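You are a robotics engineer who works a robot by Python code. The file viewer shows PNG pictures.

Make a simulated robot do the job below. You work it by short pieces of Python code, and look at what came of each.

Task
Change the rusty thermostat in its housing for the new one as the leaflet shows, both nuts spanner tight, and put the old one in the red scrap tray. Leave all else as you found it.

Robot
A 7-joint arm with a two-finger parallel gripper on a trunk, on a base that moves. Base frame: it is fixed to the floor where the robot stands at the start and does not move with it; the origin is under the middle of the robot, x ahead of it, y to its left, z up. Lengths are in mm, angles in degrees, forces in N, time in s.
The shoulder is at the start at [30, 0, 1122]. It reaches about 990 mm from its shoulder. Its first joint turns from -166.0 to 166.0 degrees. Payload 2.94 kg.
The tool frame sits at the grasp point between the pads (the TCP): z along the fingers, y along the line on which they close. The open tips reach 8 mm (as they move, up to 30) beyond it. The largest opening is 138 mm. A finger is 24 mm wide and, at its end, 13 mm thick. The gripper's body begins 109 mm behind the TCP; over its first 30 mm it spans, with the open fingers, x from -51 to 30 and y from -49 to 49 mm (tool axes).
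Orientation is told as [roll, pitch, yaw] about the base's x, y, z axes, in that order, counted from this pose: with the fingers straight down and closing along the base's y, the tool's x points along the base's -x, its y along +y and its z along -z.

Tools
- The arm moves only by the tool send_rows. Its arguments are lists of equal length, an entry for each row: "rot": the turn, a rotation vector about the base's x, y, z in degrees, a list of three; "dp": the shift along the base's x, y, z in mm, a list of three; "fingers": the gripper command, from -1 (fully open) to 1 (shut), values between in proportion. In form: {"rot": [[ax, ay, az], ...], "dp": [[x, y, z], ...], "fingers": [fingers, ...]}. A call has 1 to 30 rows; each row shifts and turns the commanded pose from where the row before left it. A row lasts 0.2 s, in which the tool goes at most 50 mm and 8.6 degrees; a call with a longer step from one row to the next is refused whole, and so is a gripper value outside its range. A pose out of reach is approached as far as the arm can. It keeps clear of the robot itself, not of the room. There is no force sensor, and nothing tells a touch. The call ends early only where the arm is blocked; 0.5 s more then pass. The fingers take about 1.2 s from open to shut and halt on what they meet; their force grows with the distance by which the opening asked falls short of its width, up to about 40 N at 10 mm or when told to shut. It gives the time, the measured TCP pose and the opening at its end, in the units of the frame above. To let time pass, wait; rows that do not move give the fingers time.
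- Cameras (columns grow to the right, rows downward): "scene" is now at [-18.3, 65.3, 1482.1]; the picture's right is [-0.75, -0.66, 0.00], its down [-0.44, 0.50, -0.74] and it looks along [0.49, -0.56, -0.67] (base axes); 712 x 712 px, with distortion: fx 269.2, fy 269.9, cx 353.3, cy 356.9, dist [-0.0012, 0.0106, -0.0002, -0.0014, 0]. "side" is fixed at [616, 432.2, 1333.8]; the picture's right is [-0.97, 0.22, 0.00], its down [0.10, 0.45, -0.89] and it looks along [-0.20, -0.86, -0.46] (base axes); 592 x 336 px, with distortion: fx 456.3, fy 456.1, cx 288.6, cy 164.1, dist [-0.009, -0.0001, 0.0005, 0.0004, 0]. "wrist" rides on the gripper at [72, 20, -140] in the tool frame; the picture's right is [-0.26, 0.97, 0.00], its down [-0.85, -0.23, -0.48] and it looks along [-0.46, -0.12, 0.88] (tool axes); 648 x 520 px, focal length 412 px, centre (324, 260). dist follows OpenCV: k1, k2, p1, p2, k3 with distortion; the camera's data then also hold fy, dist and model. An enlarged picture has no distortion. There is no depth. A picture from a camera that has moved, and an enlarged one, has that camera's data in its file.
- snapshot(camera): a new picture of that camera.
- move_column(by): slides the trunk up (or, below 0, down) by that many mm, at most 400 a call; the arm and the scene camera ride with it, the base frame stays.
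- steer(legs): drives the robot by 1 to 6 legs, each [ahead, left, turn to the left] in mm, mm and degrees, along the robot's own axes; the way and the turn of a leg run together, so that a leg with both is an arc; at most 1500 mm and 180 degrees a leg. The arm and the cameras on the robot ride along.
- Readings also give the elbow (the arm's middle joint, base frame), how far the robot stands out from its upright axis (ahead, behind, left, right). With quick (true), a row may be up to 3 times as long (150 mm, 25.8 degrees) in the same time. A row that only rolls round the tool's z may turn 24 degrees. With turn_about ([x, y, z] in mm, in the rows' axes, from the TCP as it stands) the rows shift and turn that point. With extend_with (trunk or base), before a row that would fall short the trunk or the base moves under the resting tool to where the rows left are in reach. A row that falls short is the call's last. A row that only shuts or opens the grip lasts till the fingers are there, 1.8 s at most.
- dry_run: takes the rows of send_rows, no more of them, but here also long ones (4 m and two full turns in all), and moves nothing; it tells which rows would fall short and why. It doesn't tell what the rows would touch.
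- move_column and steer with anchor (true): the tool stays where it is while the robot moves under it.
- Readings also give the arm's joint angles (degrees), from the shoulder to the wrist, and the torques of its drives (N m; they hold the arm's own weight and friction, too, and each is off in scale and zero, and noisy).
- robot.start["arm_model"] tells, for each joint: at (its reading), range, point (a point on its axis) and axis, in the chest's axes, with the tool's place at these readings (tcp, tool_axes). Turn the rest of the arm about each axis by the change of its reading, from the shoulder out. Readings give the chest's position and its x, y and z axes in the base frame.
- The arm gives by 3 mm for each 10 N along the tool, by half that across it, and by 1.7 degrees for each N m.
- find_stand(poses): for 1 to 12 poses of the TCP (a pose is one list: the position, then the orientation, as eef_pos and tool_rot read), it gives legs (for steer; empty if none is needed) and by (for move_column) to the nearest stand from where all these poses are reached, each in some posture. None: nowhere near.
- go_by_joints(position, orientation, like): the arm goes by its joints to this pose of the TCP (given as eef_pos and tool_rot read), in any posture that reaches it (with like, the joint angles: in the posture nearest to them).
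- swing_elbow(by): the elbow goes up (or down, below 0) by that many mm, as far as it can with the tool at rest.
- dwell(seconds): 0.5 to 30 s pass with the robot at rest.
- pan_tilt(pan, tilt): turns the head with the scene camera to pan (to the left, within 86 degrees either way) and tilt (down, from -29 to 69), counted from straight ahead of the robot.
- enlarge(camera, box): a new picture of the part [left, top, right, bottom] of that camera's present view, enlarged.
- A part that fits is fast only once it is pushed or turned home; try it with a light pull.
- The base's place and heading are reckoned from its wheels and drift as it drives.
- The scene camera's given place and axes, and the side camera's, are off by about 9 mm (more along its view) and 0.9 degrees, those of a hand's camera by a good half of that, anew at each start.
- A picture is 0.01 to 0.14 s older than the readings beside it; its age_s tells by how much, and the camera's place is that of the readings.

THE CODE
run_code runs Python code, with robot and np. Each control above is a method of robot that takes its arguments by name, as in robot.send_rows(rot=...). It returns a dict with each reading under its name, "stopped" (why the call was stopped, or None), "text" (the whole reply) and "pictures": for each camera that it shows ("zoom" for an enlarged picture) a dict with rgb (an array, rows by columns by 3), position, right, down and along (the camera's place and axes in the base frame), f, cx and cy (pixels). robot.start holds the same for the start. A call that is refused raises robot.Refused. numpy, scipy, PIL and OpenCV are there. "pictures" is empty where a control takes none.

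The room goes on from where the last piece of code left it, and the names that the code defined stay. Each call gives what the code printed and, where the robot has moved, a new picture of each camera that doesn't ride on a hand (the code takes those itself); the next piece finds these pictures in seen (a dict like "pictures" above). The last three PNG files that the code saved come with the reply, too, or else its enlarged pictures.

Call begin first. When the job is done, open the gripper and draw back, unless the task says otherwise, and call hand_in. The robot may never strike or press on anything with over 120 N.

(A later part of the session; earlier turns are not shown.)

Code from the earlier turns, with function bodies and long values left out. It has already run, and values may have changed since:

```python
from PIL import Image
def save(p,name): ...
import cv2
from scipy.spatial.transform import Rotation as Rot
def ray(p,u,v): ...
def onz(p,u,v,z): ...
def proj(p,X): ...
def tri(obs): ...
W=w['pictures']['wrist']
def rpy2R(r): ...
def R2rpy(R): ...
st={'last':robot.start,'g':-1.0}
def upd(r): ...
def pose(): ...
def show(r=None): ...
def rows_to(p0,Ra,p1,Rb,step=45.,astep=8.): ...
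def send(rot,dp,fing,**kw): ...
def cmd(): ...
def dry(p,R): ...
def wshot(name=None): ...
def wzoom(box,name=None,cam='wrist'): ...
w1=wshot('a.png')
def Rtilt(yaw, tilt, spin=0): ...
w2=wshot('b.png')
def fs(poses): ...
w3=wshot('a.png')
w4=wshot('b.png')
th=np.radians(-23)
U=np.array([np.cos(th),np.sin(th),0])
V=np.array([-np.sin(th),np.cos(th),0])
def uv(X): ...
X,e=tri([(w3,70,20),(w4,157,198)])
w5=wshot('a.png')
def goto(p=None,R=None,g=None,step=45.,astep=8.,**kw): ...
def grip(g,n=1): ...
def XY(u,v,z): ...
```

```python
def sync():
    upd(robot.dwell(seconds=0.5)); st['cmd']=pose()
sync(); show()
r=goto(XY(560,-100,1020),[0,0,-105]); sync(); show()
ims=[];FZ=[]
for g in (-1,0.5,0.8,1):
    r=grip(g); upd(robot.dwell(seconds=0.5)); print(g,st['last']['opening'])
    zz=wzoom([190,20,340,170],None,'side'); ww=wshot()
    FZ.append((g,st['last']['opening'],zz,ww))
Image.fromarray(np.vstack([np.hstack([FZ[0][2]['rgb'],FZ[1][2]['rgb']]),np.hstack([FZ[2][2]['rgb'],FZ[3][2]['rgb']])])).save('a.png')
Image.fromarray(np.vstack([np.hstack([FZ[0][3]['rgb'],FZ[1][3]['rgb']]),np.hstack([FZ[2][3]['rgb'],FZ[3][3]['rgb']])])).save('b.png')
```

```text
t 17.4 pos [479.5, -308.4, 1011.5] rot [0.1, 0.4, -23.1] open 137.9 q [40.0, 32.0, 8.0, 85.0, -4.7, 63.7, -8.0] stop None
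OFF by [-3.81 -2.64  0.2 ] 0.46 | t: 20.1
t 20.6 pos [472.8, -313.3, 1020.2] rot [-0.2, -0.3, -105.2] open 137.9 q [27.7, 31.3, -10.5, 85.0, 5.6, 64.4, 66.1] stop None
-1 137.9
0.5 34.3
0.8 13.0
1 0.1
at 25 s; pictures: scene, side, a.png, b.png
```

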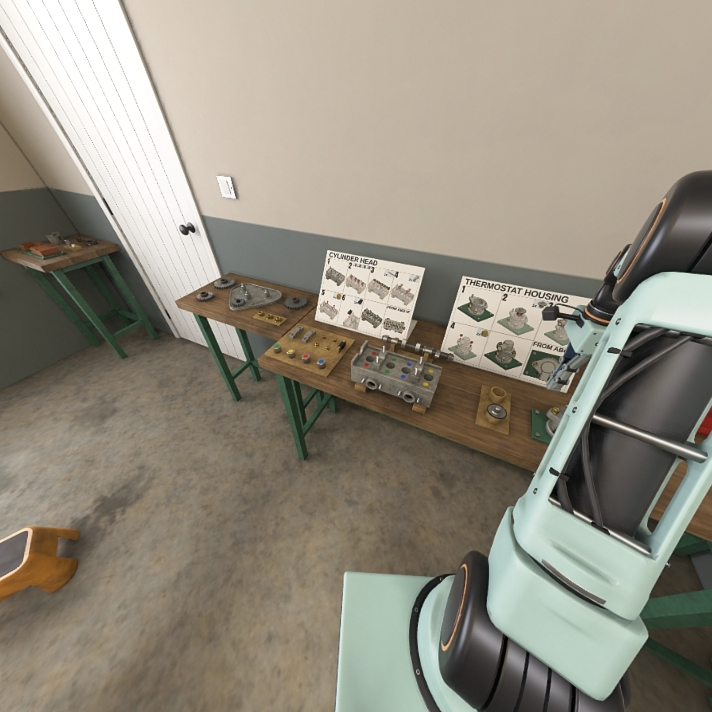

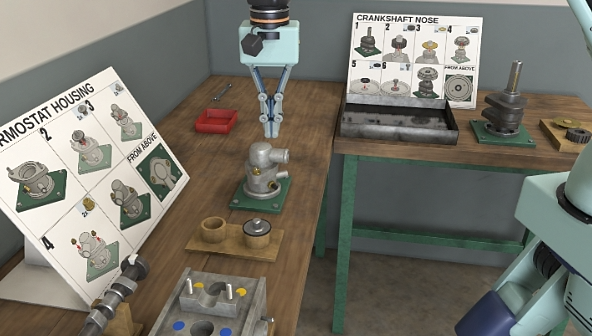

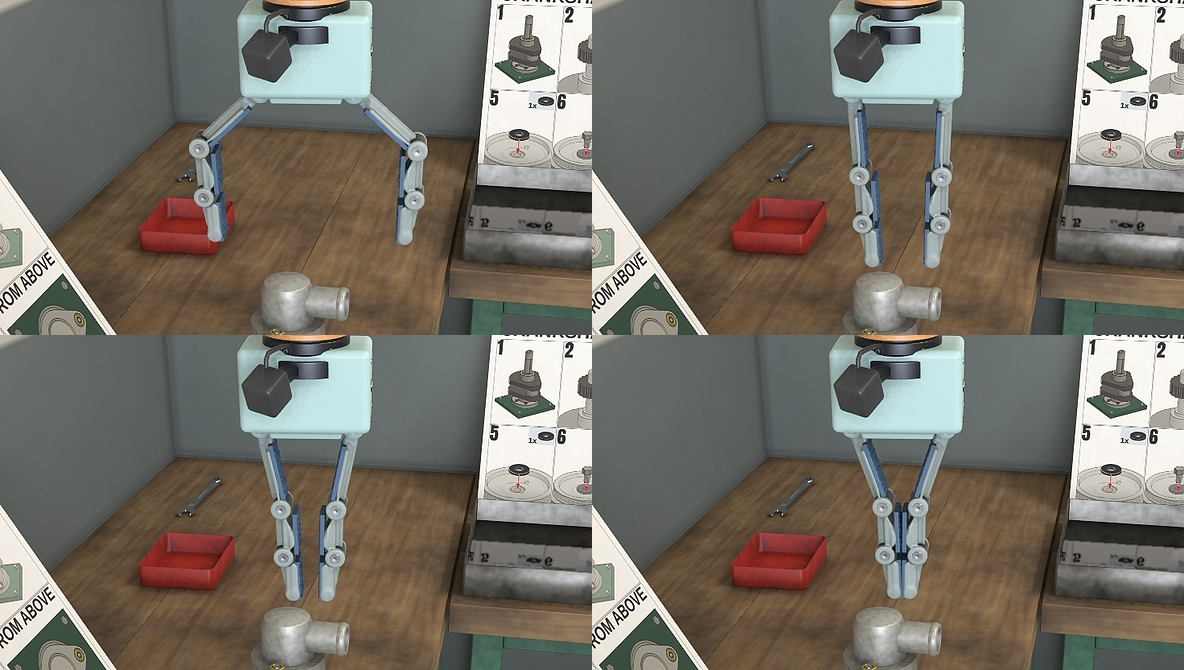

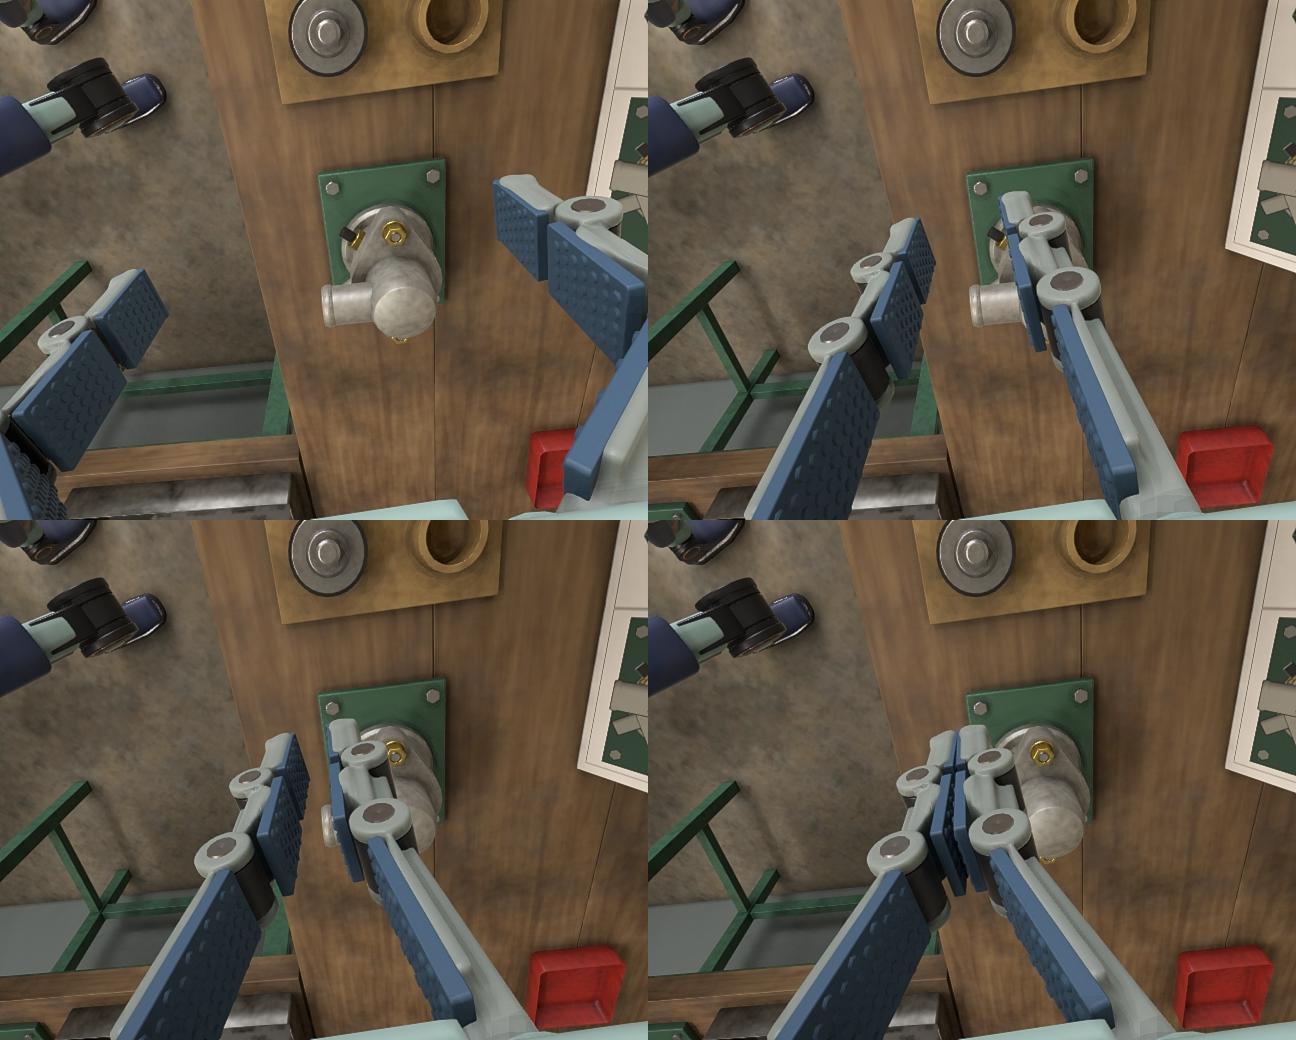

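```python
def toolcam(p):
    t,R=p['tcp']; q=dict(p)
    q['position']=R.T@(p['position']-t)
    for k in ('right','down','along'): q[k]=R.T@p[k]
    return q
q=toolcam(FZ[0][3]); print(q['position'],q['right'],q['down'],q['along'])
def onplane(p,u,v,ax,val):
    o,d=ray(p,u,v); return o+d*(val-o[ax])/d[ax]
for (u,v,y) in [(143,269,-69),(169,313,-69),(494,181,69),(498,240,69)]: print(onplane(q,u,v,1,y),onplane(q,u,v,0,12 if v in(269,181) else -12))
for (u,v,y) in [(920-648,218,-17.1),(936-648,263,-17.1),(1001-648,195,17.1)]: print(onplane(q,u,v,1,y),onplane(q,u,v,0,12))
for (u,v,y) in [(294,733-520,-6.5),(310,778-520,-6.5),(329,724-520,6.5),(959-648,730-520,0)]: print(onplane(q,u,v,1,y),onplane(q,u,v,0,12))
grip(-1)
CAL=[]
st['cmd']=(XY(560,-100,1020)+np.array([-3.1,-2.5,0]),rpy2R([0,0,-105]))
for (u,v,z,R) in [(560,-150,1020,Rtilt(-105,0)),(600,-200,1000,Rtilt(-60,0)),(600,-220,1000,Rtilt(-23,0)),(600,-220,1050,Rtilt(20,0)),(600,-240,1010,Rtilt(65,0)),(620,-220,1000,Rtilt(-23,-20)),(560,-220,1000,Rtilt(-23,15)),(520,-220,1060,Rtilt(-23,0)),(600,-200,1030,Rtilt(-130,0)),(600,-180,1000,Rtilt(-110,-20))]:
    r=goto(XY(u,v,z),R); e1=pose()[0]-XY(u,v,z); upd(robot.dwell(seconds=0.5)); e2=pose()[0]-XY(u,v,z)
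    print(e1,e2,Rot.from_matrix(pose()[1]@R.T).as_rotvec(degrees=True),st['last']['chest position'])
    CAL.append(wshot())
Image.fromarray(np.vstack([np.hstack([c['rgb'][::2,::2] for c in CAL[:5]]),np.hstack([c['rgb'][::2,::2] for c in CAL[5:]])])).save('a.png')
```

```text
[  74.78   23.04 -140.37] [-0.26  0.97 -0.  ] [-0.85 -0.23 -0.48] [-0.46 -0.12  0.88]
[ 14.14 -69.     4.39] [ 12.   -72.25   9.49]
[ -9.23 -69.     5.53] [-12.   -72.03  10.34]
[16.4 69.  -0.4] [12.   72.47 10.16]
[-7.55 69.    0.1 ] [-12.    71.49   7.7 ]
[ 13.21 -17.1   27.38] [ 12.   -17.89  30.67]
[-10.14 -17.1   27.38] [ 12.    -6.64 -16.35]
[-30.26  17.1  150.71] [12.   19.49 33.59]
[14.16 -6.5  24.07] [12.   -7.55 29.92]
[-10.26  -6.5   27.36] [ 12.     1.23 -16.55]
[ 3.51  6.5  53.08] [12.    8.47 30.04]
[11.12  0.   30.68] [12.    0.32 28.31]
[2.53 0.29 0.4 ] [2.33 0.09 0.5 ] [-0.24  0.27 -0.2 ] [-0.9, 0.5, 1122.3]
[ 1.84 -0.26 -0.2 ] [ 1.94  0.24 -0.1 ] [-0.24  0.21 -0.  ] [-0.9, 0.5, 1122.3]
[ 1.96 -1.35  0.  ] [ 1.86 -1.45  0.1 ] [-0.26 -0.11 -0.  ] [-0.9, 0.5, 1122.3]
[ 1.66 -0.05 -1.6 ] [ 1.66  0.25 -1.6 ] [-0.18 -0.38 -0.1 ] [-0.9, 0.5, 1122.3]
OFF by [ 1.87  0.16 -2.8 ] 0.33 | t: 35.7
[ 1.87  0.16 -2.8 ] [ 1.77 -0.14 -2.4 ] [ 0.23 -0.22 -0.  ] [-0.1, -0.6, 1122.1]
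OFF by [-4.25 -0.24  0.4 ] 18.72 | t: 38.8
[-4.25 -0.24  0.4 ] [-4.45 -0.24  0.7 ] [ 1.45 -4.58 18.09] [0.1, -0.7, 1122.8]
OFF by [-2.92 -0.98 -0.2 ] 18.81 | t: 41.2
[-2.92 -0.98 -0.2 ] [-3.42 -0.68 -0.4 ] [-8.69 -0.28 16.54] [0.1, -0.7, 1122.5]
OFF by [-4.4  -2.61  0.1 ] 18.99 | t: 42.5
[-4.4  -2.61  0.1 ] [-4.7  -2.81  0.2 ] [-4.69 -1.85 18.28] [0.1, -0.7, 1122.5]
OFF by [-3.56 -1.16  1.2 ] 18.85 | t: 46.1
[-3.56 -1.16  1.2 ] [-3.66 -1.16  1.3 ] [-0.5   4.85 18.39] [-0.6, 0.2, 1122.3]
OFF by [-2.77 -0.47  1.7 ] 18.91 | t: 47.9
[-2.77 -0.47  1.7 ] [-3.17 -0.97  1.5 ] [-4.38 -1.62 18.22] [-0.6, 0.2, 1122.3]
at 48 s; pictures: scene, side, a.png
```

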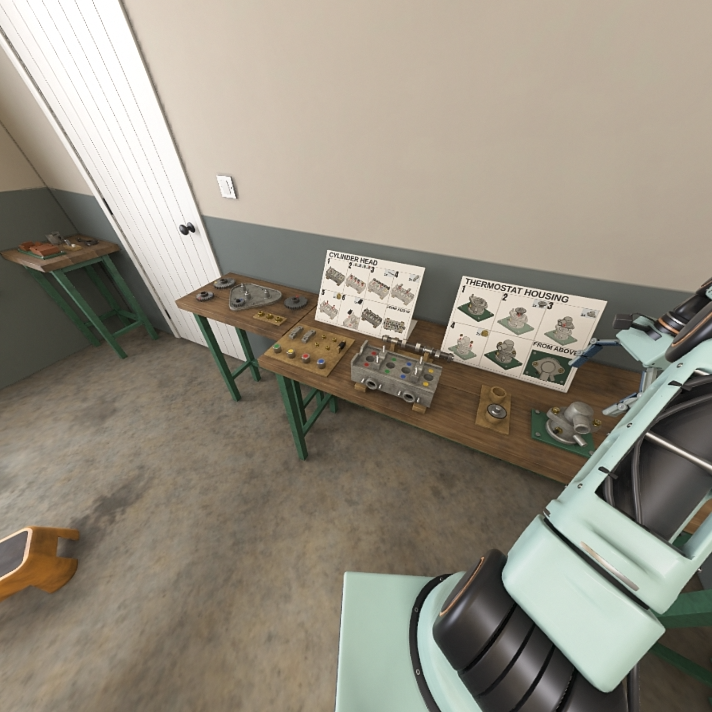

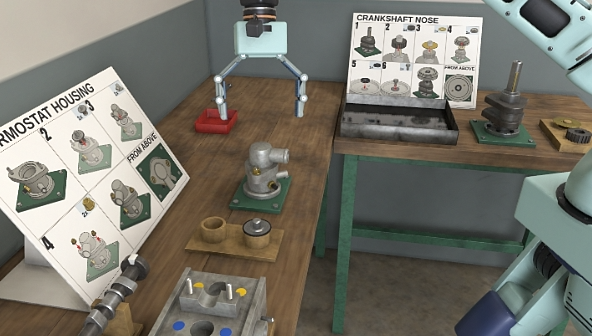

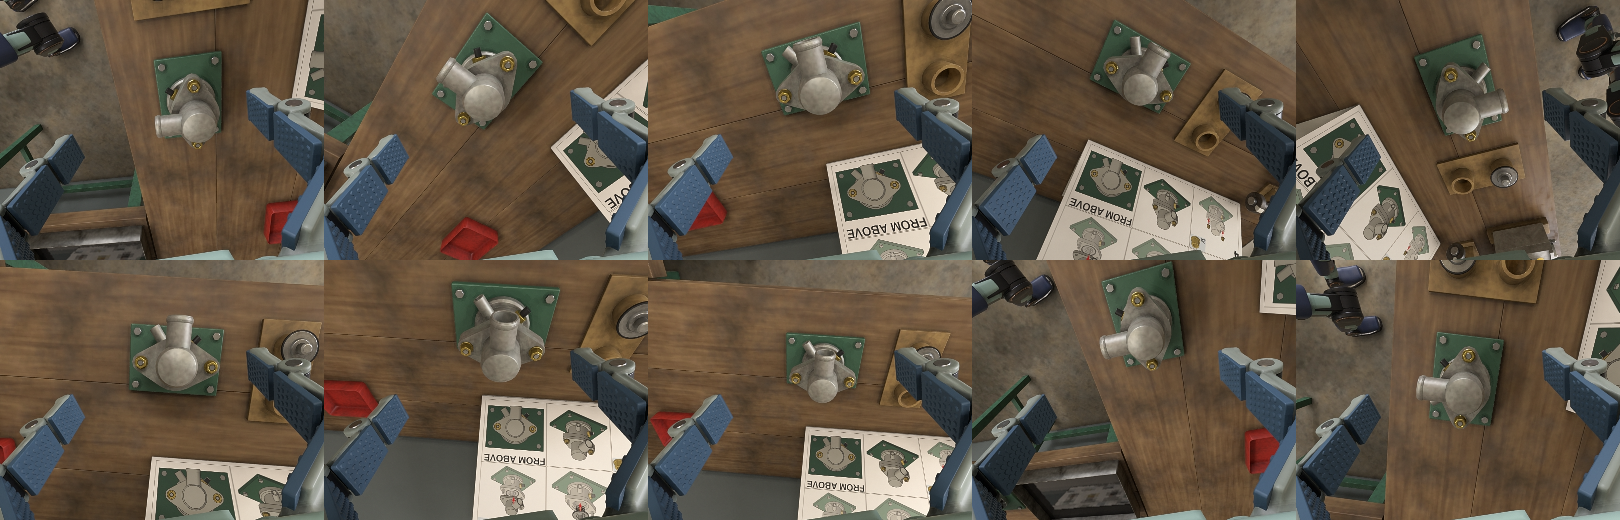

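```python
for c_ in [f[3] for f in FZ]+CAL+[w1,w2,w3,w4,w5]:
    q=toolcam(c_); print(q['position'],np.round(q['along']*1000,1),np.round(q['right']*1000,1),c_['age_s'])
print(st['last']['text']); print(st['last'].keys())
```

```text
[  74.78   23.04 -140.37] [-460.  -123.6  879.4] [-260.5  965.5   -0.6] 0.049
[  74.68   23.06 -140.37] [-459.9 -123.5  879.4] [-260.5  965.5   -0.6] 0.053
[  74.78   23.04 -140.37] [-460.  -123.4  879.3] [-260.4  965.4   -0.7] 0.026
[  74.78   23.03 -140.47] [-460.  -123.4  879.3] [-260.4  965.4   -0.7] 0.032
[  72.69   19.56 -140.75] [-458.6 -124.8  879.8] [-261.4  965.2    0.5] 0.043
[  72.86   18.84 -141.23] [-459.7 -123.   879.5] [-259.1  965.8   -0.3] 0.036
[  72.71   21.46 -140.03] [-460.7 -124.3  878.9] [-259.7  965.7    0.3] 0.03
[  71.64   19.08 -141.28] [-458.9 -126.1  879.5] [-262.2  965.     1.5] 0.023
[  73.54   18.96 -141.52] [-459.5 -125.4  879.3] [-263.2  964.7   -0. ] 0.05
[  71.31   18.03 -141.22] [-458.6 -124.2  879.9] [-259.9  965.6    0.9] 0.026
[  72.84   19.33 -140.87] [-459.7 -125.1  879.2] [-260.3  965.5    1.4] 0.041
[  73.07   20.65 -141.01] [-459.3 -125.4  879.5] [-263.6  964.7   -0.1] 0.027
[  73.13   20.5  -140.9 ] [-460.8 -124.7  878.7] [-261.3  965.2   -0. ] 0.031
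[  72.01   18.42 -140.45] [-460.6 -123.9  878.9] [-260.3  965.5   -0.3] 0.042
[  73.19   18.6  -140.59] [-459.  -120.1  880.3] [-260.6  965.5   -4.2] 0.034
[  70.3    19.64 -138.96] [-460.2 -122.5  879.3] [-258.9  965.8   -0.9] 0.034
[  70.18   20.29 -141.19] [-460.5 -125.3  878.7] [-262.6  964.8    0. ] 0.045
[  73.3    19.04 -140.77] [-459.8 -122.4  879.5] [-262.6  964.9   -2.9] 0.047
[  72.97   20.79 -139.86] [-458.  -123.1  880.4] [-260.9  965.4   -0.8] 0.027
t: 48.4
eef_pos: [478.8, -401.1, 1001.5]
tool_rot: [2.5, 16.0, -91.0]
opening: 137.5
joint angles: [48.1, 50.1, 1.1, 55.9, 11.9, 84.0, 41.6]
joint torques: [-0.09, -21.27, 0.55, -6.41, 0.39, 0.28, 0.11]
elbow: [229.8, -222.1, 1327.8]
trunk travel left (down, up): [-343.0, 111.0]
robot x, y, heading: [2.6, 0.9, -0.0]
stands out: [567.0, 283.0, 283.0, 533.0]
chest position: [-0.6, 0.2, 1122.3]
chest axes: [[1.0, 0.0, 0.0], [0.0, 1.0, 0.0], [0.0, 0.0, 1.0]]
head pan, tilt: [3.3, 42.2]
dict_keys(['stopped', 'text', 't', 'eef_pos', 'tool_rot', 'opening', 'joint angles', 'joint torques', 'elbow', 'trunk travel left (down, up)', 'robot x, y, heading', 'stands out', 'chest position', 'chest axes', 'head pan, tilt', 'pictures'])
at 48 s; pictures: none, as the robot has not moved
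```

```python
def camR(p): 
    M=np.array([p['right'],p['down'],p['along']],float).T
    u,s,vt=np.linalg.svd(M); return u@vt
Rtc=Rot.from_matrix([camR(toolcam(c_)) for c_ in CAL+[w1,w2,w3,w4,w5]]).mean().as_matrix()
ttc=np.array([72,20,-140.])
def tcp_from_cam(p):
    R=camR(p)@Rtc.T; return np.array(p['position'])-R@ttc,R
cm=[(560,-150,1020),(600,-200,1000),(600,-220,1000),(600,-220,1050),(600,-240,1010),(620,-220,1000),(560,-220,1000),(520,-220,1060),(600,-200,1030),(600,-180,1000)]
for c_,k in zip(CAL,cm): print(tcp_from_cam(c_)[0]-XY(*k), c_['tcp'][0]-XY(*k))
print(tcp_from_cam(FZ[0][3])[0]-XY(560,-100,1020))
# features
sift=cv2.SIFT_create(4000,contrastThreshold=0.01)
mask=np.full((520,648),255,np.uint8)
cv2.fillPoly(mask,[np.array([[0,390],[30,320],[130,258],[180,310],[80,480],[80,520],[0,520]]),np.array([[485,168],[648,180],[648,520],[300,520],[300,510],[460,490],[555,490],[555,450],[600,370],[485,245]])],0)
def feats(p):
    g=cv2.cvtColor(p['rgb'],cv2.COLOR_RGB2GRAY); g=cv2.createCLAHE(2.0,(4,4)).apply(g)
    k,d=sift.detectAndCompute(g,mask); return np.array([x.pt for x in k]),d
VW=CAL+[w1,FZ[0][3]]
FE=[feats(p) for p in VW]; print([len(f[0]) for f in FE])
bf=cv2.BFMatcher()
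PAIRS=[]
for i in range(len(VW)):
    for j in range(i+1,len(VW)):
        m=bf.knnMatch(FE[i][1],FE[j][1],k=2); good=[]
        for a_,b_ in m:
            if a_.distance<0.75*b_.distance:
                pi=FE[i][0][a_.queryIdx];pj=FE[j][0][a_.trainIdx]
                X,e=tri([(VW[i],*pi),(VW[j],*pj)])
                if e[0]<6 and 770<X[2]<1100: good.append((a_.queryIdx,a_.trainIdx))
        PAIRS.append((i,j,good))
print([(i,j,len(g)) for i,j,g in PAIRS])
```

```text
[2.02 1.05 1.19] [2.33 0.09 0.5 ]
[0.65 0.46 1.12] [ 1.94  0.24 -0.1 ]
[1.92 0.07 0.22] [ 1.86 -1.45  0.1 ]
[ 2.32 -0.83 -0.32] [ 1.66  0.25 -1.6 ]
[ 2.25 -2.08 -0.86] [ 1.77 -0.14 -2.4 ]
[-3.79 -2.34  1.57] [-4.45 -0.24  0.7 ]
[-4.57 -1.31  0.33] [-3.42 -0.68 -0.4 ]
[-5.84 -2.21  1.12] [-4.7  -2.81  0.2 ]
[-2.86 -0.41  2.23] [-3.66 -1.16  1.3 ]
[-4.76 -1.21  1.9 ] [-3.17 -0.97  1.5 ]
[ 0.1  -0.63  0.57]
[3146, 3326, 2667, 2759, 2702, 2603, 2341, 3182, 3215, 2958, 3305, 3182]
[(0, 1, 381), (0, 2, 153), (0, 3, 88), (0, 4, 38), (0, 5, 173), (0, 6, 68), (0, 7, 148), (0, 8, 458), (0, 9, 258), (0, 10, 175), (0, 11, 619), (1, 2, 426), (1, 3, 236), (1, 4, 91), (1, 5, 299), (1, 6, 164), (1, 7, 269), (1, 8, 319), (1, 9, 281), (1, 10, 301), (1, 11, 283), (2, 3, 380), (2, 4, 118), (2, 5, 417), (2, 6, 366), (2, 7, 461), (2, 8, 143), (2, 9, 214), (2, 10, 548), (2, 11, 123), (3, 4, 277), (3, 5, 311), (3, 6, 309), (3, 7, 396), (3, 8, 60), (3, 9, 157), (3, 10, 376), (3, 11, 82), (4, 5, 162), (4, 6, 70), (4, 7, 107), (4, 8, 36), (4, 9, 100), (4, 10, 115), (4, 11, 30), (5, 6, 190), (5, 7, 338), (5, 8, 195), (5, 9, 315), (5, 10, 362), (5, 11, 127), (6, 7, 453), (6, 8, 44), (6, 9, 61), (6, 10, 371), (6, 11, 29), (7, 8, 93), (7, 9, 179), (7, 10, 650), (7, 11, 95), (8, 9, 260), (8, 10, 115), (8, 11, 343), (9, 10, 211), (9,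 11, 252), (10, 11, 130)]
at 48 s; pictures: none, as the robot has not moved
```

```python
from scipy.optimize import least_squares
from scipy.sparse import lil_matrix
def tracks(PAIRS,FE,minlen=3):
    par={}
    def f(x):
        while par.setdefault(x,x)!=x:
            par[x]=par[par[x]]; x=par[x]
        return x
    for i,j,g in PAIRS:
        for a_,b_ in g: par[f((i,a_))]=f((j,b_))
    T={}
    for x in list(par): T.setdefault(f(x),[]).append(x)
    out=[]
    for t in T.values():
        if len(t)>=minlen and len(set(i for i,_ in t))==len(t): out.append([(i,FE[i][0][k]) for i,k in t])
    return out
TR=tracks(PAIRS,FE,4); print(len(TR))
X0=[];TR2=[]
for t in TR:
    X,e=tri([(VW[i],*p) for i,p in t])
    if max(e)<8: X0.append(X);TR2.append(t)
X0=np.array(X0); print(len(X0))
oi=np.array([i for t in TR2 for i,_ in t]); op=np.array([k for k,t in enumerate(TR2) for _ in t]); ouv=np.array([p for t in TR2 for _,p in t])
nv=len(VW); Cp=np.array([p['position'] for p in VW]); CR=np.array([camR(p) for p in VW])
def triall(P,Rr,f,c0,oi,op,ouv,w=None):
    d=np.c_[(ouv-c0)/f,np.ones(len(ouv))]; d=np.einsum('nij,nj->ni',Rr[oi],d); d/=np.linalg.norm(d,axis=1)[:,None]
    M=np.eye(3)-d[:,:,None]*d[:,None,:]
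    if w is not None: M=M*w[:,None,None]
    n=op.max()+1; A=np.zeros((n,3,3)); b=np.zeros((n,3)); np.add.at(A,op,M); np.add.at(b,op,np.einsum('nij,nj->ni',M,P[oi]))
    X=np.linalg.solve(A+1e-9*np.eye(3),b[:,:,None])[:,:,0]
    Y=np.einsum('nji,nj->ni',Rr[oi],X[op]-P[oi]); return X,Y[:,:2]/Y[:,2:]*f+c0-ouv
def poses_(x):
    dR=Rot.from_rotvec(x[3:6],degrees=True).as_matrix(); pv=x[9:].reshape(nv,6)
    P=Cp+CR@x[:3]+pv[:,:3]; Rr=Rot.from_rotvec(pv[:,3:],degrees=True).as_matrix()@CR@dR
    return P,Rr,pv
wt=np.ones(len(oi))
def res(x):
    P,Rr,pv=poses_(x); X,e=triall(P,Rr,412.1+x[6],np.array([324+x[7],260+x[8]]),oi,op,ouv,wt+1e-6)
    return np.r_[(e*wt[:,None]).ravel()/0.3,(pv[:,:3]/0.8).ravel(),(pv[:,3:]/0.15).ravel(),x[:3]/5,x[3:6]/0.6,x[6]/2,x[7:9]/1]
x=np.zeros(9+6*nv)
for it in range(4):
    s=least_squares(res,x,loss='soft_l1' if it<2 else 'linear',max_nfev=15); x=s.x
    P,Rr,pv=poses_(x); X,e=triall(P,Rr,412.1+x[6],np.array([324+x[7],260+x[8]]),oi,op,ouv,wt+1e-6); en=np.linalg.norm(e,axis=1)
    bad=np.zeros(len(X),bool); bad[op[en>(2.0,1.2,1.0,1.0)[it]]]=True; wt=(~bad[op]).astype(float); print(it,np.median(en),wt.mean())
print(x[:9]); print(pv); print(np.sqrt(np.diag(np.linalg.inv(s.jac.T@s.jac)))[:9])
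Xg=X[~bad]; h,b_=np.histogram(Xg[:,2],bins=np.arange(790,830,1)); print(list(zip(b_,h)))
```

```text
1034
1002
0 0.3140678571394035 0.9321266968325792
1 0.31471206839176596 0.8005429864253394
2 0.32463118552394343 0.7495022624434389
3 0.32933658200489174 0.7516742081447964
[ 4.34 -2.28  1.81  0.09 -0.45 -0.01  0.82 -0.11 -0.2 ]
[[ 0.79  0.58 -0.33 -0.05  0.    0.01]
 [ 0.65  0.25 -0.77  0.   -0.03 -0.09]
 [-0.01 -0.32 -0.08  0.02  0.09 -0.06]
 [-0.33  0.08 -0.04  0.04 -0.02 -0.05]
 [ 0.32  0.5   0.4  -0.02 -0.05  0.05]
 [-0.45  0.04 -0.28  0.09 -0.08  0.02]
 [-0.2  -0.12  0.44 -0.02  0.03  0.05]
 [-0.87 -0.54  0.24 -0.02 -0.07  0.1 ]
 [-0.31  0.19  0.52  0.01 -0.04 -0.03]
 [ 0.43 -0.3   0.14  0.04  0.    0.01]
 [ 0.7   0.12  0.07 -0.05  0.08  0.01]
 [-0.73 -0.47 -0.32  0.03  0.02 -0.06]]
[0.47 0.75 1.84 0.06 0.1  0.17 0.34 0.11 0.2 ]
[(np.int64(790), np.int64(0)), (np.int64(791), np.int64(0)), (np.int64(792), np.int64(0)), (np.int64(793), np.int64(5)), (np.int64(794), np.int64(9)), (np.int64(795), np.int64(25)), (np.int64(796), np.int64(104)), (np.int64(797), np.int64(323)), (np.int64(798), np.int64(120)), (np.int64(799), np.int64(33)), (np.int64(800), np.int64(12)), (np.int64(801), np.int64(3)), (np.int64(802), np.int64(1)), (np.int64(803), np.int64(1)), (np.int64(804), np.int64(5)), (np.int64(805), np.int64(4)), (np.int64(806), np.int64(1)), (np.int64(807), np.int64(1)), (np.int64(808), np.int64(0)), (np.int64(809), np.int64(0)), (np.int64(810), np.int64(2)), (np.int64(811), np.int64(3)), (np.int64(812), np.int64(3)), (np.int64(813), np.int64(2)), (np.int64(814), np.int64(0)), (np.int64(815), np.int64(0)), (np.int64(816), np.int64(0)), (np.int64(817), np.int64(0)), (np.int64(818), np.int64(0)), (np.int64(819), np.int64(0)), (np.int64(820), np.int64(0)), (np.int64(821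), np.int64(0)), (np.int64(822), np.int64(0)), (np.int64(823), np.int64(3)), (np.int64(824), np.int64(1)), (np.int64(825), np.int64(1)), (np.int64(826), np.int64(2)), (np.int64(827), np.int64(0)), (np.int64(828), np.int64(0))]
at 48 s; pictures: none, as the robot has not moved
```

```python
from PIL import ImageDraw
HE={'t':x[:3].copy(),'r':x[3:6].copy(),'fs':1+x[6]/412.1}
HE['fs']=1.0
def corr(p):
    if p.get('corr'): return p
    q=dict(p); R=camR(p); q['raw']={k:p[k] for k in ('position','right','down','along','f')}
    q['position']=np.array(p['position'])+R@HE['t']; R2=R@Rot.from_rotvec(HE['r'],degrees=True).as_matrix()
    q['right'],q['down'],q['along']=R2[:,0],R2[:,1],R2[:,2]; q['corr']=True
    return q
def tcpc(p):
    return tcp_from_cam(p.get('raw',p))
def intool(p):
    t,R=tcpc(p); q=dict(p); q['position']=R.T@(p['position']-t)
    for k in ('right','down','along'): q[k]=R.T@p[k]
    return q
def wshot(name=None):
    r=robot.snapshot(camera='wrist'); p=r['pictures']['wrist']; p['tcp']=pose(); p=corr(p)
    if name: save(p,name)
    return p
def wzoom(box,name=None,cam='wrist'):
    r=robot.enlarge(camera=cam,box=[int(x) for x in box]); p=r['pictures']['zoom']; p['tcp']=pose()
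    if cam=='wrist': p=corr(p)
    if name: save(p,name)
    return p
def over(p,polys,name=None,col=(255,0,0),S=1):
    im=Image.fromarray(p['rgb'])
    if S!=1: im=im.resize((im.width*S,im.height*S),Image.BICUBIC)
    d=ImageDraw.Draw(im)
    for P in polys:
        q=(np.atleast_2d(proj(p,P))+0.5)*S-0.5
        if len(q)==1:
            u,v=q[0]; d.line([u-5,v,u+5,v],fill=col); d.line([u,v-5,u,v+5],fill=col)
        else: d.line([tuple(a) for a in q],fill=col)
    if name: im.save(name)
    return np.array(im)
STD=('t:','eef_pos','tool_rot','opening','joint ang','joint torq','elbow:','trunk travel','robot x','stands out','chest ','head pan','joints allow')
def odd(r): return [l for l in r['text'].split('\n') if not l.startswith(STD)]
def send(rot,dp,fing,**kw):
    r=None; st['short']=False
    for i in range(0,len(rot),30):
        r=upd(robot.send_rows(rot=[list(map(float,x)) for x in rot[i:i+30]],dp=[list(map(float,x)) for x in dp[i:i+30]],fingers=[float(x) for x in fing[i:i+30]],**kw))
        o=odd(r)
        if o: print('NOTE',o)
        if r['stopped'] or any('out of reach' in l or 'short' in l for l in o): print('STOPPED',r['stopped']); st['short']=True; break
    return r
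def sync():
    upd(robot.dwell(seconds=0.5)); p=robot.snapshot(camera='wrist')['pictures']['wrist']; st['cmd']=tcp_from_cam(p)
def goto(p=None,R=None,g=None,step=45.,astep=8.,**kw):
    p0,Ra=cmd()
    p=p0 if p is None else np.array(p,float)
    if R is None: R=Ra
    elif np.shape(R)==(3,): R=rpy2R(R)
    if g is not None: st['g']=g
    rot,dp=rows_to(p0,Ra,p,R,step,astep)
    r=send(rot,dp,[st['g']]*len(rot),**kw)
    if st['short']:
        sync(); raise RuntimeError('move fell short')
    st['cmd']=(p.copy(),R.copy())
    pm,Rm=pose(); e=np.linalg.norm(pm-p); ea=np.linalg.norm(Rot.from_matrix(Rm@R.T).as_rotvec(degrees=True))
    if e>5 or ea>1.5: print('OFF by',pm-p,round(ea,2))
    return r
sync()
goto(XY(560,-100,1020),Rtilt(-23,0))
def g_for(op): return 1-op/69.0
def pad(op,s,zt,L=35): return np.array([[12,s*op/2,zt-L],[12,s*op/2,zt],[-12,s*op/2,zt],[-12,s*op/2,zt-L]])
za=wzoom([70,250,200,380]); zb=wzoom([470,160,600,290])
A_=over(intool(za),[pad(137.9,-1,8)]);B_=over(intool(zb),[pad(137.9,1,8)])
grip(g_for(30)); upd(robot.dwell(seconds=0.5)); op_=st['last']['opening']; print(op_)
zc=wzoom([220,170,400,310]); C_=over(intool(zc),[pad(op_,-1,30),pad(op_,1,30)])
grip(1); upd(robot.dwell(seconds=0.5)); op_=st['last']['opening']; print(op_)
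zd=wzoom([250,190,370,290]); D_=over(intool(zd),[pad(op_,-1,30)])
Image.fromarray(np.vstack([np.hstack([A_,B_]),np.hstack([C_,D_])])).save('a.png')
```

```text
29.7
0.0
at 54 s; pictures: scene, side, a.png
```

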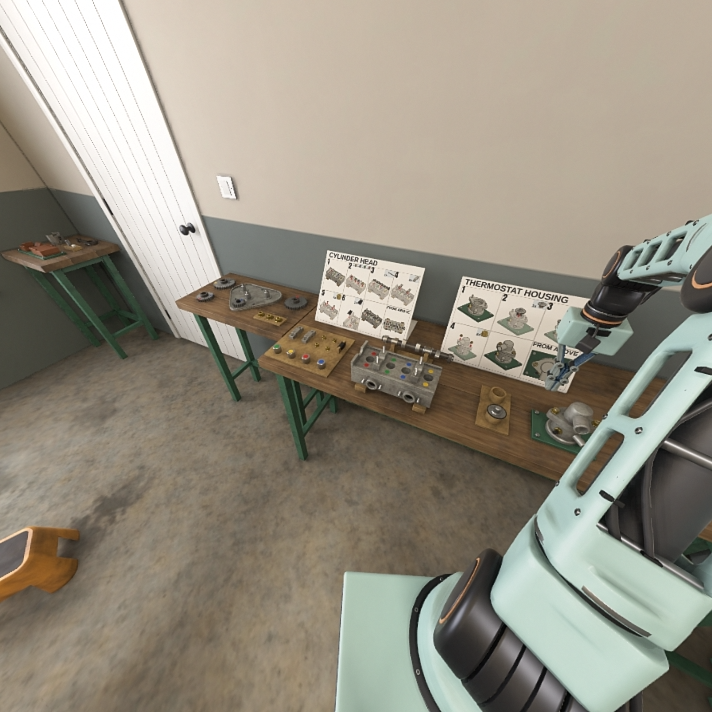

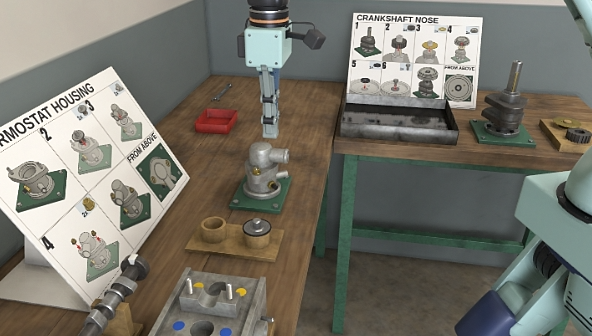

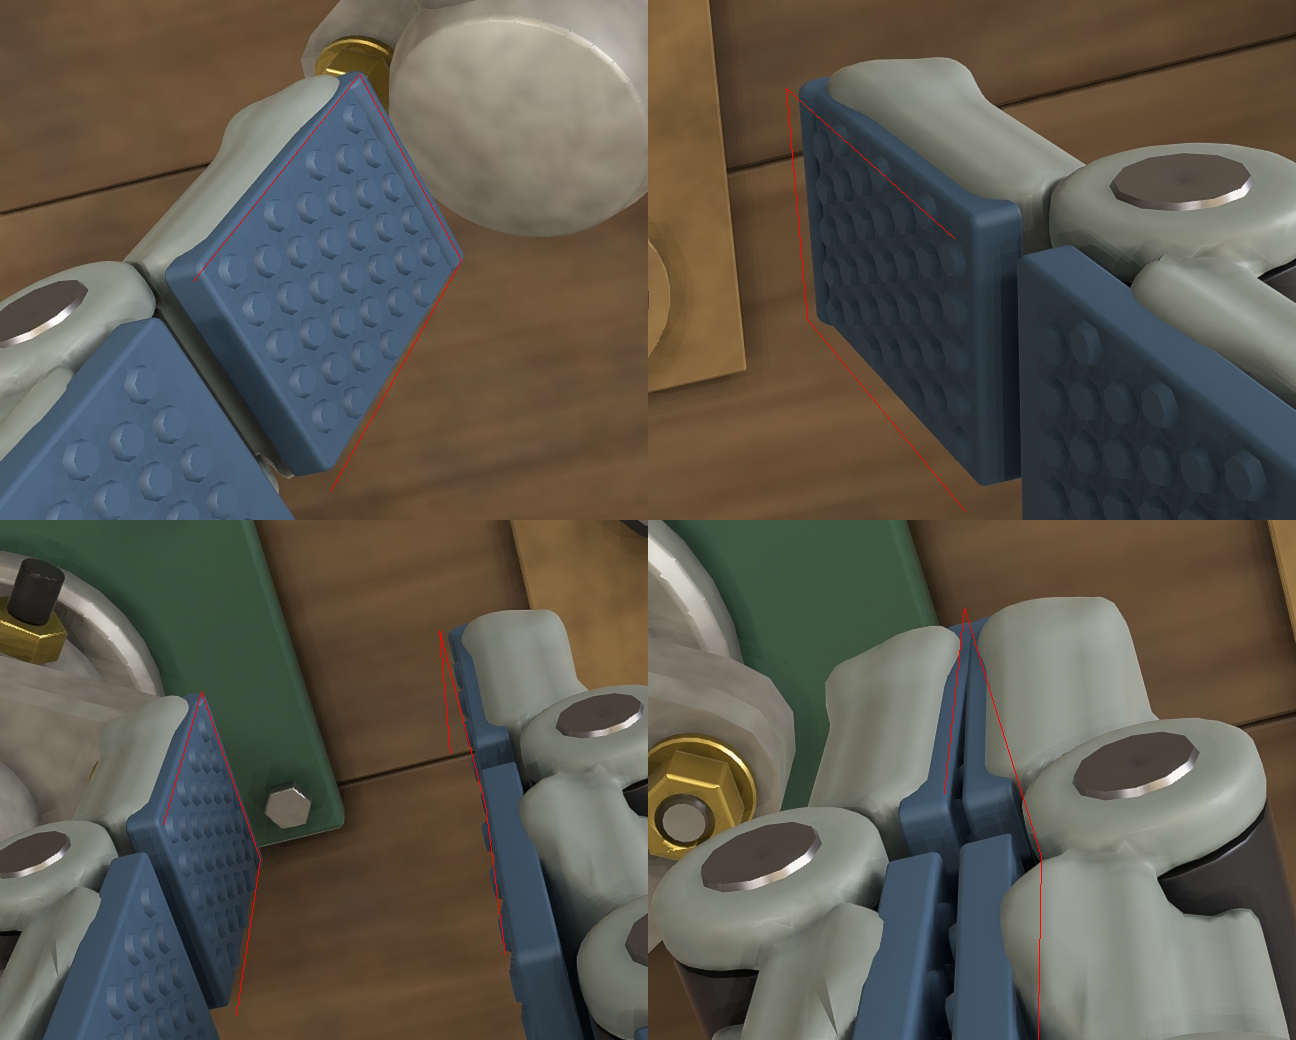

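```python
def tipz(op): return 30-68+np.sqrt(68**2-(op/2-19)**2)
goto([400,-100,1150],Rtilt(-10,0),g=g_for(60)); 
goto([380,30,1150],Rtilt(0,0)); show()
t0=st['last']['t']
r=upd(robot.steer(legs=[[0,0,-62]])); print(r['text']); 
r=upd(robot.steer(legs=[[140,-22,0]])); print(r['text']); sync()
w6=wshot('a.png')
```

```text
t 58.0 pos [380.0, 27.7, 1149.7] rot [0.0, 0.0, -0.3] open 60.5 q [-16.5, -4.7, -11.1, 110.2, -1.0, 74.4, 6.0] stop None
t: 61.1
eef_pos: [202.7, -322.9, 1151.0]
tool_rot: [0.3, 0.1, -62.4]
opening: 60.5
joint angles: [-16.3, -4.7, -11.1, 110.2, -0.6, 74.5, 5.6]
joint torques: [-0.5, -7.92, 0.4, -6.56, -0.07, -0.04, 0.09]
elbow: [12.1, -35.9, 1488.3]
trunk travel left (down, up): [-342.0, 111.0]
robot x, y, heading: [-2.8, 3.4, -62.2]
stands out: [432.0, 283.0, 283.0, 283.0]
chest position: [-0.3, -0.3, 1122.0]
chest axes: [[0.4656, -0.885, 0.0], [0.885, 0.4656, 0.0], [0.0, 0.0, 1.0]]
head pan, tilt: [3.3, 42.2]
t: 62.7
eef_pos: [245.4, -457.9, 1150.2]
tool_rot: [0.2, 0.0, -62.8]
opening: 60.5
joint angles: [-16.3, -4.7, -11.1, 110.2, -0.7, 74.5, 5.6]
joint torques: [0.05, -7.19, 0.43, -6.76, 0.02, 0.02, 0.0]
elbow: [60.4, -167.7, 1483.9]
trunk travel left (down, up): [-342.0, 111.0]
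robot x, y, heading: [44.7, -134.6, -62.6]
stands out: [432.0, 283.0, 283.0, 283.0]
chest position: [45.7, -133.8, 1121.2]
chest axes: [[0.4612, -0.8873, -0.0002], [0.8873, 0.4612, 0.0], [0.0001, -0.0002, 1.0]]
head pan, tilt: [3.3, 42.2]
at 63 s; pictures: scene, side, a.png
```

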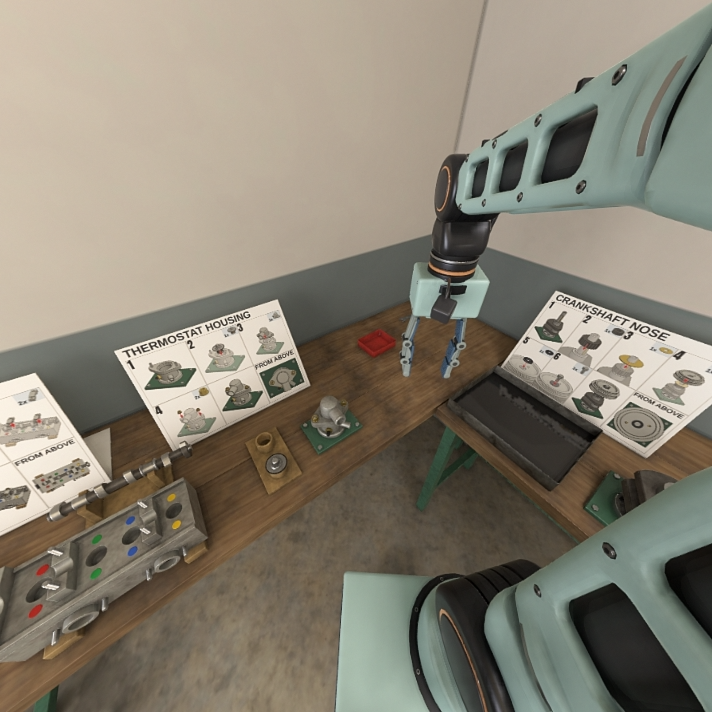

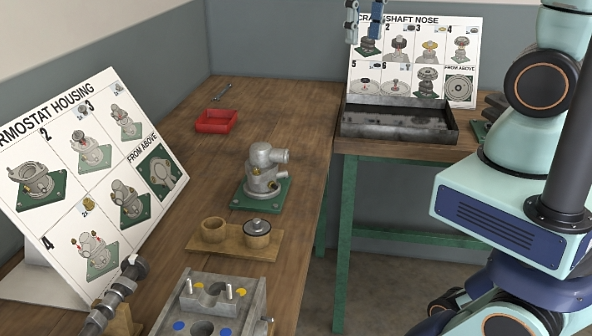

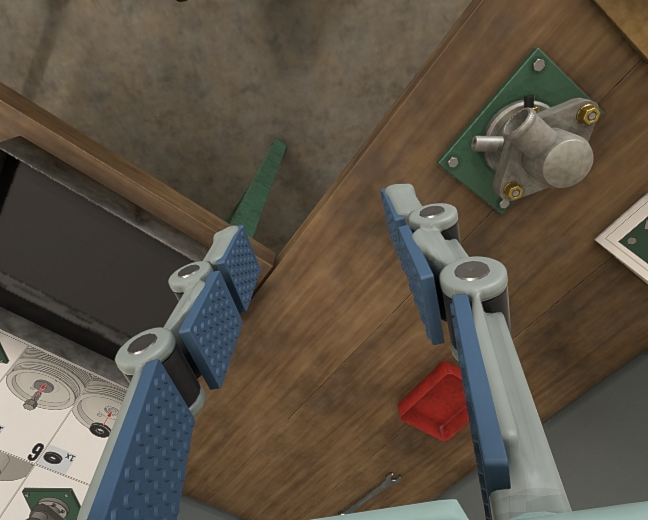

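```python
TZ=797.5
w1c,w2c,w3c,w4c,Wc=[corr(p) for p in (w1,w2,w3,w4,W)]
print('plate old',uv(tri([(w1c,259,181),(Wc,286,411)])[0]),uv(onz(w1c,259,181,805)),uv(onz(w1c,415,143,805)),'new',uv(onz(w6,438,163,805)),uv(onz(w6,538,47,805)))
print('edge A',[uv(onz(w6,u,v,TZ)) for u,v in [(483,0),(280,262)]])
for zb in (830,840,850): print('edge B',zb,[uv(onz(w6,u,v,zb)) for u,v in [(0,98),(274,264)]],[uv(onz(w3c,u,v,zb)) for u,v in [(0,148),(318,313)]],[uv(onz(w4c,u,v,zb)) for u,v in [(0,220),(336,463)]])
print('foot',uv(onz(w6,279,140,0)))
print('spanner',uv(onz(w6,393,480,803)),uv(onz(w2c,365,305,803)),uv(onz(w2c,309,353,803)))
print(uv([44.7,-134.6,0]))
```

```text
plate old [ 551.25 -281.84  800.55] [ 550.04 -280.55  805.  ] [ 551.46 -130.58  805.  ] new [ 549.13 -290.72  805.  ] [ 552.11 -140.35  805.  ]
edge A [array([ 476.88, -141.39,  797.5 ]), array([ 467.79, -514.49,  797.5 ])]
edge B 830 [array([ 117.73, -499.18,  830.  ]), array([ 456.31, -504.53,  830.  ])] [array([  90.35, -497.5 ,  830.  ]), array([ 459.88, -496.2 ,  830.  ])] [array([  -7.09, -493.44,  830.  ]), array([ 459.49, -494.25,  830.  ])]
edge B 840 [array([ 123.13, -493.98,  840.  ]), array([ 454.34, -499.22,  840.  ])] [array([  95.71, -491.26,  840.  ]), array([ 456.18, -490.  ,  840.  ])] [array([   1.26, -488.15,  840.  ]), array([ 456.92, -488.94,  840.  ])]
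edge B 850 [array([ 128.54, -488.79,  850.  ]), array([ 452.36, -493.91,  850.  ])] [array([ 101.07, -485.02,  850.  ]), array([ 452.49, -483.79,  850.  ])] [array([   9.61, -482.85,  850.  ]), array([ 454.35, -483.62,  850.  ])]
foot [ 405.59 -565.66    0.  ]
spanner [ 885.96 -785.54  803.  ] [ 898.86 -761.42  803.  ] [ 895.88 -913.21  803.  ]
[  93.74 -106.43    0.  ]
at 63 s; pictures: none, as the robot has not moved
```

```python
r=upd(robot.steer(legs=[[118,-16,0]])); print(r['text']); sync()
print(uv(list(r['robot x, y, heading'][:2])+[0]))
goto(XY(700,-620,1020),Rtilt(-62,15),g=-1); show()
w7=wshot('a.png')
```

```text
t: 64.6
eef_pos: [286.8, -568.3, 1150.4]
tool_rot: [0.2, 0.0, -62.8]
opening: 60.5
joint angles: [-16.3, -4.7, -11.1, 110.2, -0.7, 74.5, 5.6]
joint torques: [-0.08, -7.64, 0.61, -6.64, 0.01, -0.04, 0.07]
elbow: [96.9, -281.0, 1484.7]
trunk travel left (down, up): [-342.0, 111.0]
robot x, y, heading: [86.8, -241.7, -62.4]
stands out: [432.0, 283.0, 283.0, 283.0]
chest position: [85.1, -243.9, 1122.1]
chest axes: [[0.4614, -0.8872, -0.0003], [0.8872, 0.4614, 0.0], [0.0001, -0.0003, 1.0]]
head pan, tilt: [3.3, 42.2]
[ 174.34 -188.57    0.  ]
t 67.3 pos [402.7, -845.0, 1022.3] rot [0.2, -14.7, -62.0] open 137.9 q [-7.0, 37.6, -10.4, 75.6, 8.4, 52.9, -5.2] stop None
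at 67 s; pictures: scene, side, a.png
```

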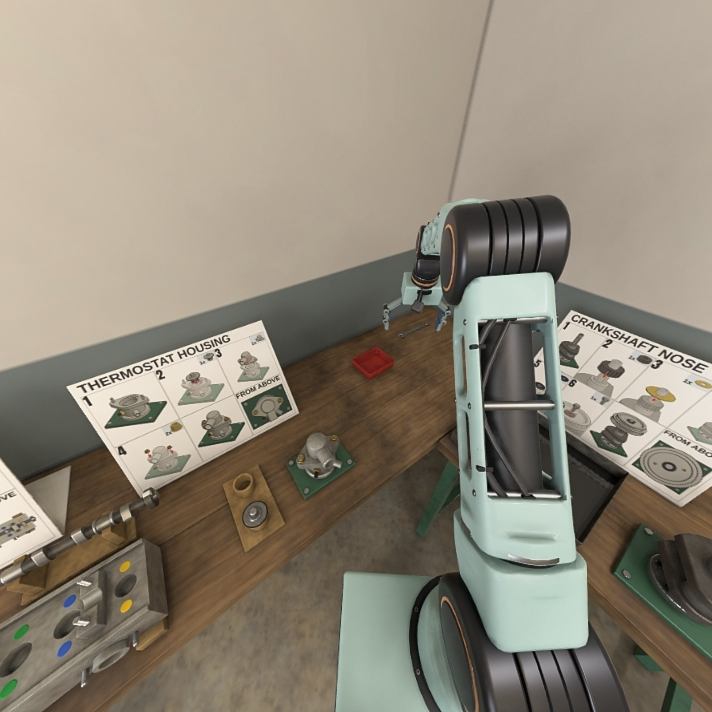

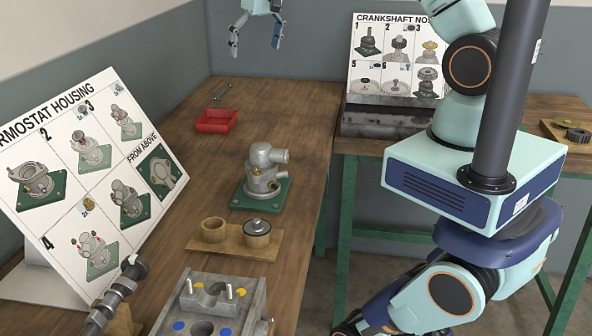

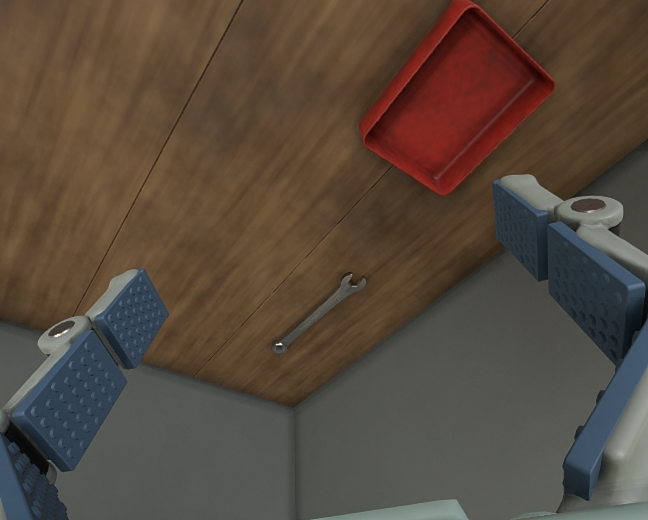

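```python
def zoomat(X,half,name=None):
    p=wshot(); u,v=proj(p,X); hw=half; hh=half*0.8
    u=min(max(u,hw),648-hw); v=min(max(v,hh),520-hh)
    return wzoom([u-hw,v-hh,u+hw,v+hh],name)
S0=onz(w7,353,282,803);S1=onz(w7,280,348,803); print(uv(S0),uv(S1))
print('tray',[uv(onz(w7,u,v,828)) for u,v in [(359,133),(445,196),(557,85),(461,0)]],'wall',uv(onz(w7,648,140,TZ)),uv(onz(w7,294,406,TZ)))
sa=zoomat((S0+S1)/2,65,'a.png')
print(dry(XY(800,-730,900),Rtilt(-62,30)))
goto(XY(800,-730,900),Rtilt(-62,30)); show()
w8=wshot('c.png'); sb=zoomat((S0+S1)/2,110,'b.png')
```

```text
[ 882.06 -780.87  803.  ] [ 877.82 -934.26  803.  ]
tray [array([ 760.89, -626.79,  828.  ]), array([ 864.91, -629.42,  828.  ]), array([ 861.71, -511.31,  828.  ]), array([ 757.93, -516.85,  828.  ])] wall [1002.37 -487.91  797.5 ] [  986.14 -1065.15   797.5 ]
every row is in reach
t 68.8 pos [450.1, -986.3, 901.7] rot [0.0, -30.0, -61.9] open 137.9 q [-1.4, 61.7, -6.7, 55.2, 11.6, 33.7, -8.9] stop None
at 69 s; pictures: scene, side, a.png, c.png, b.png
```

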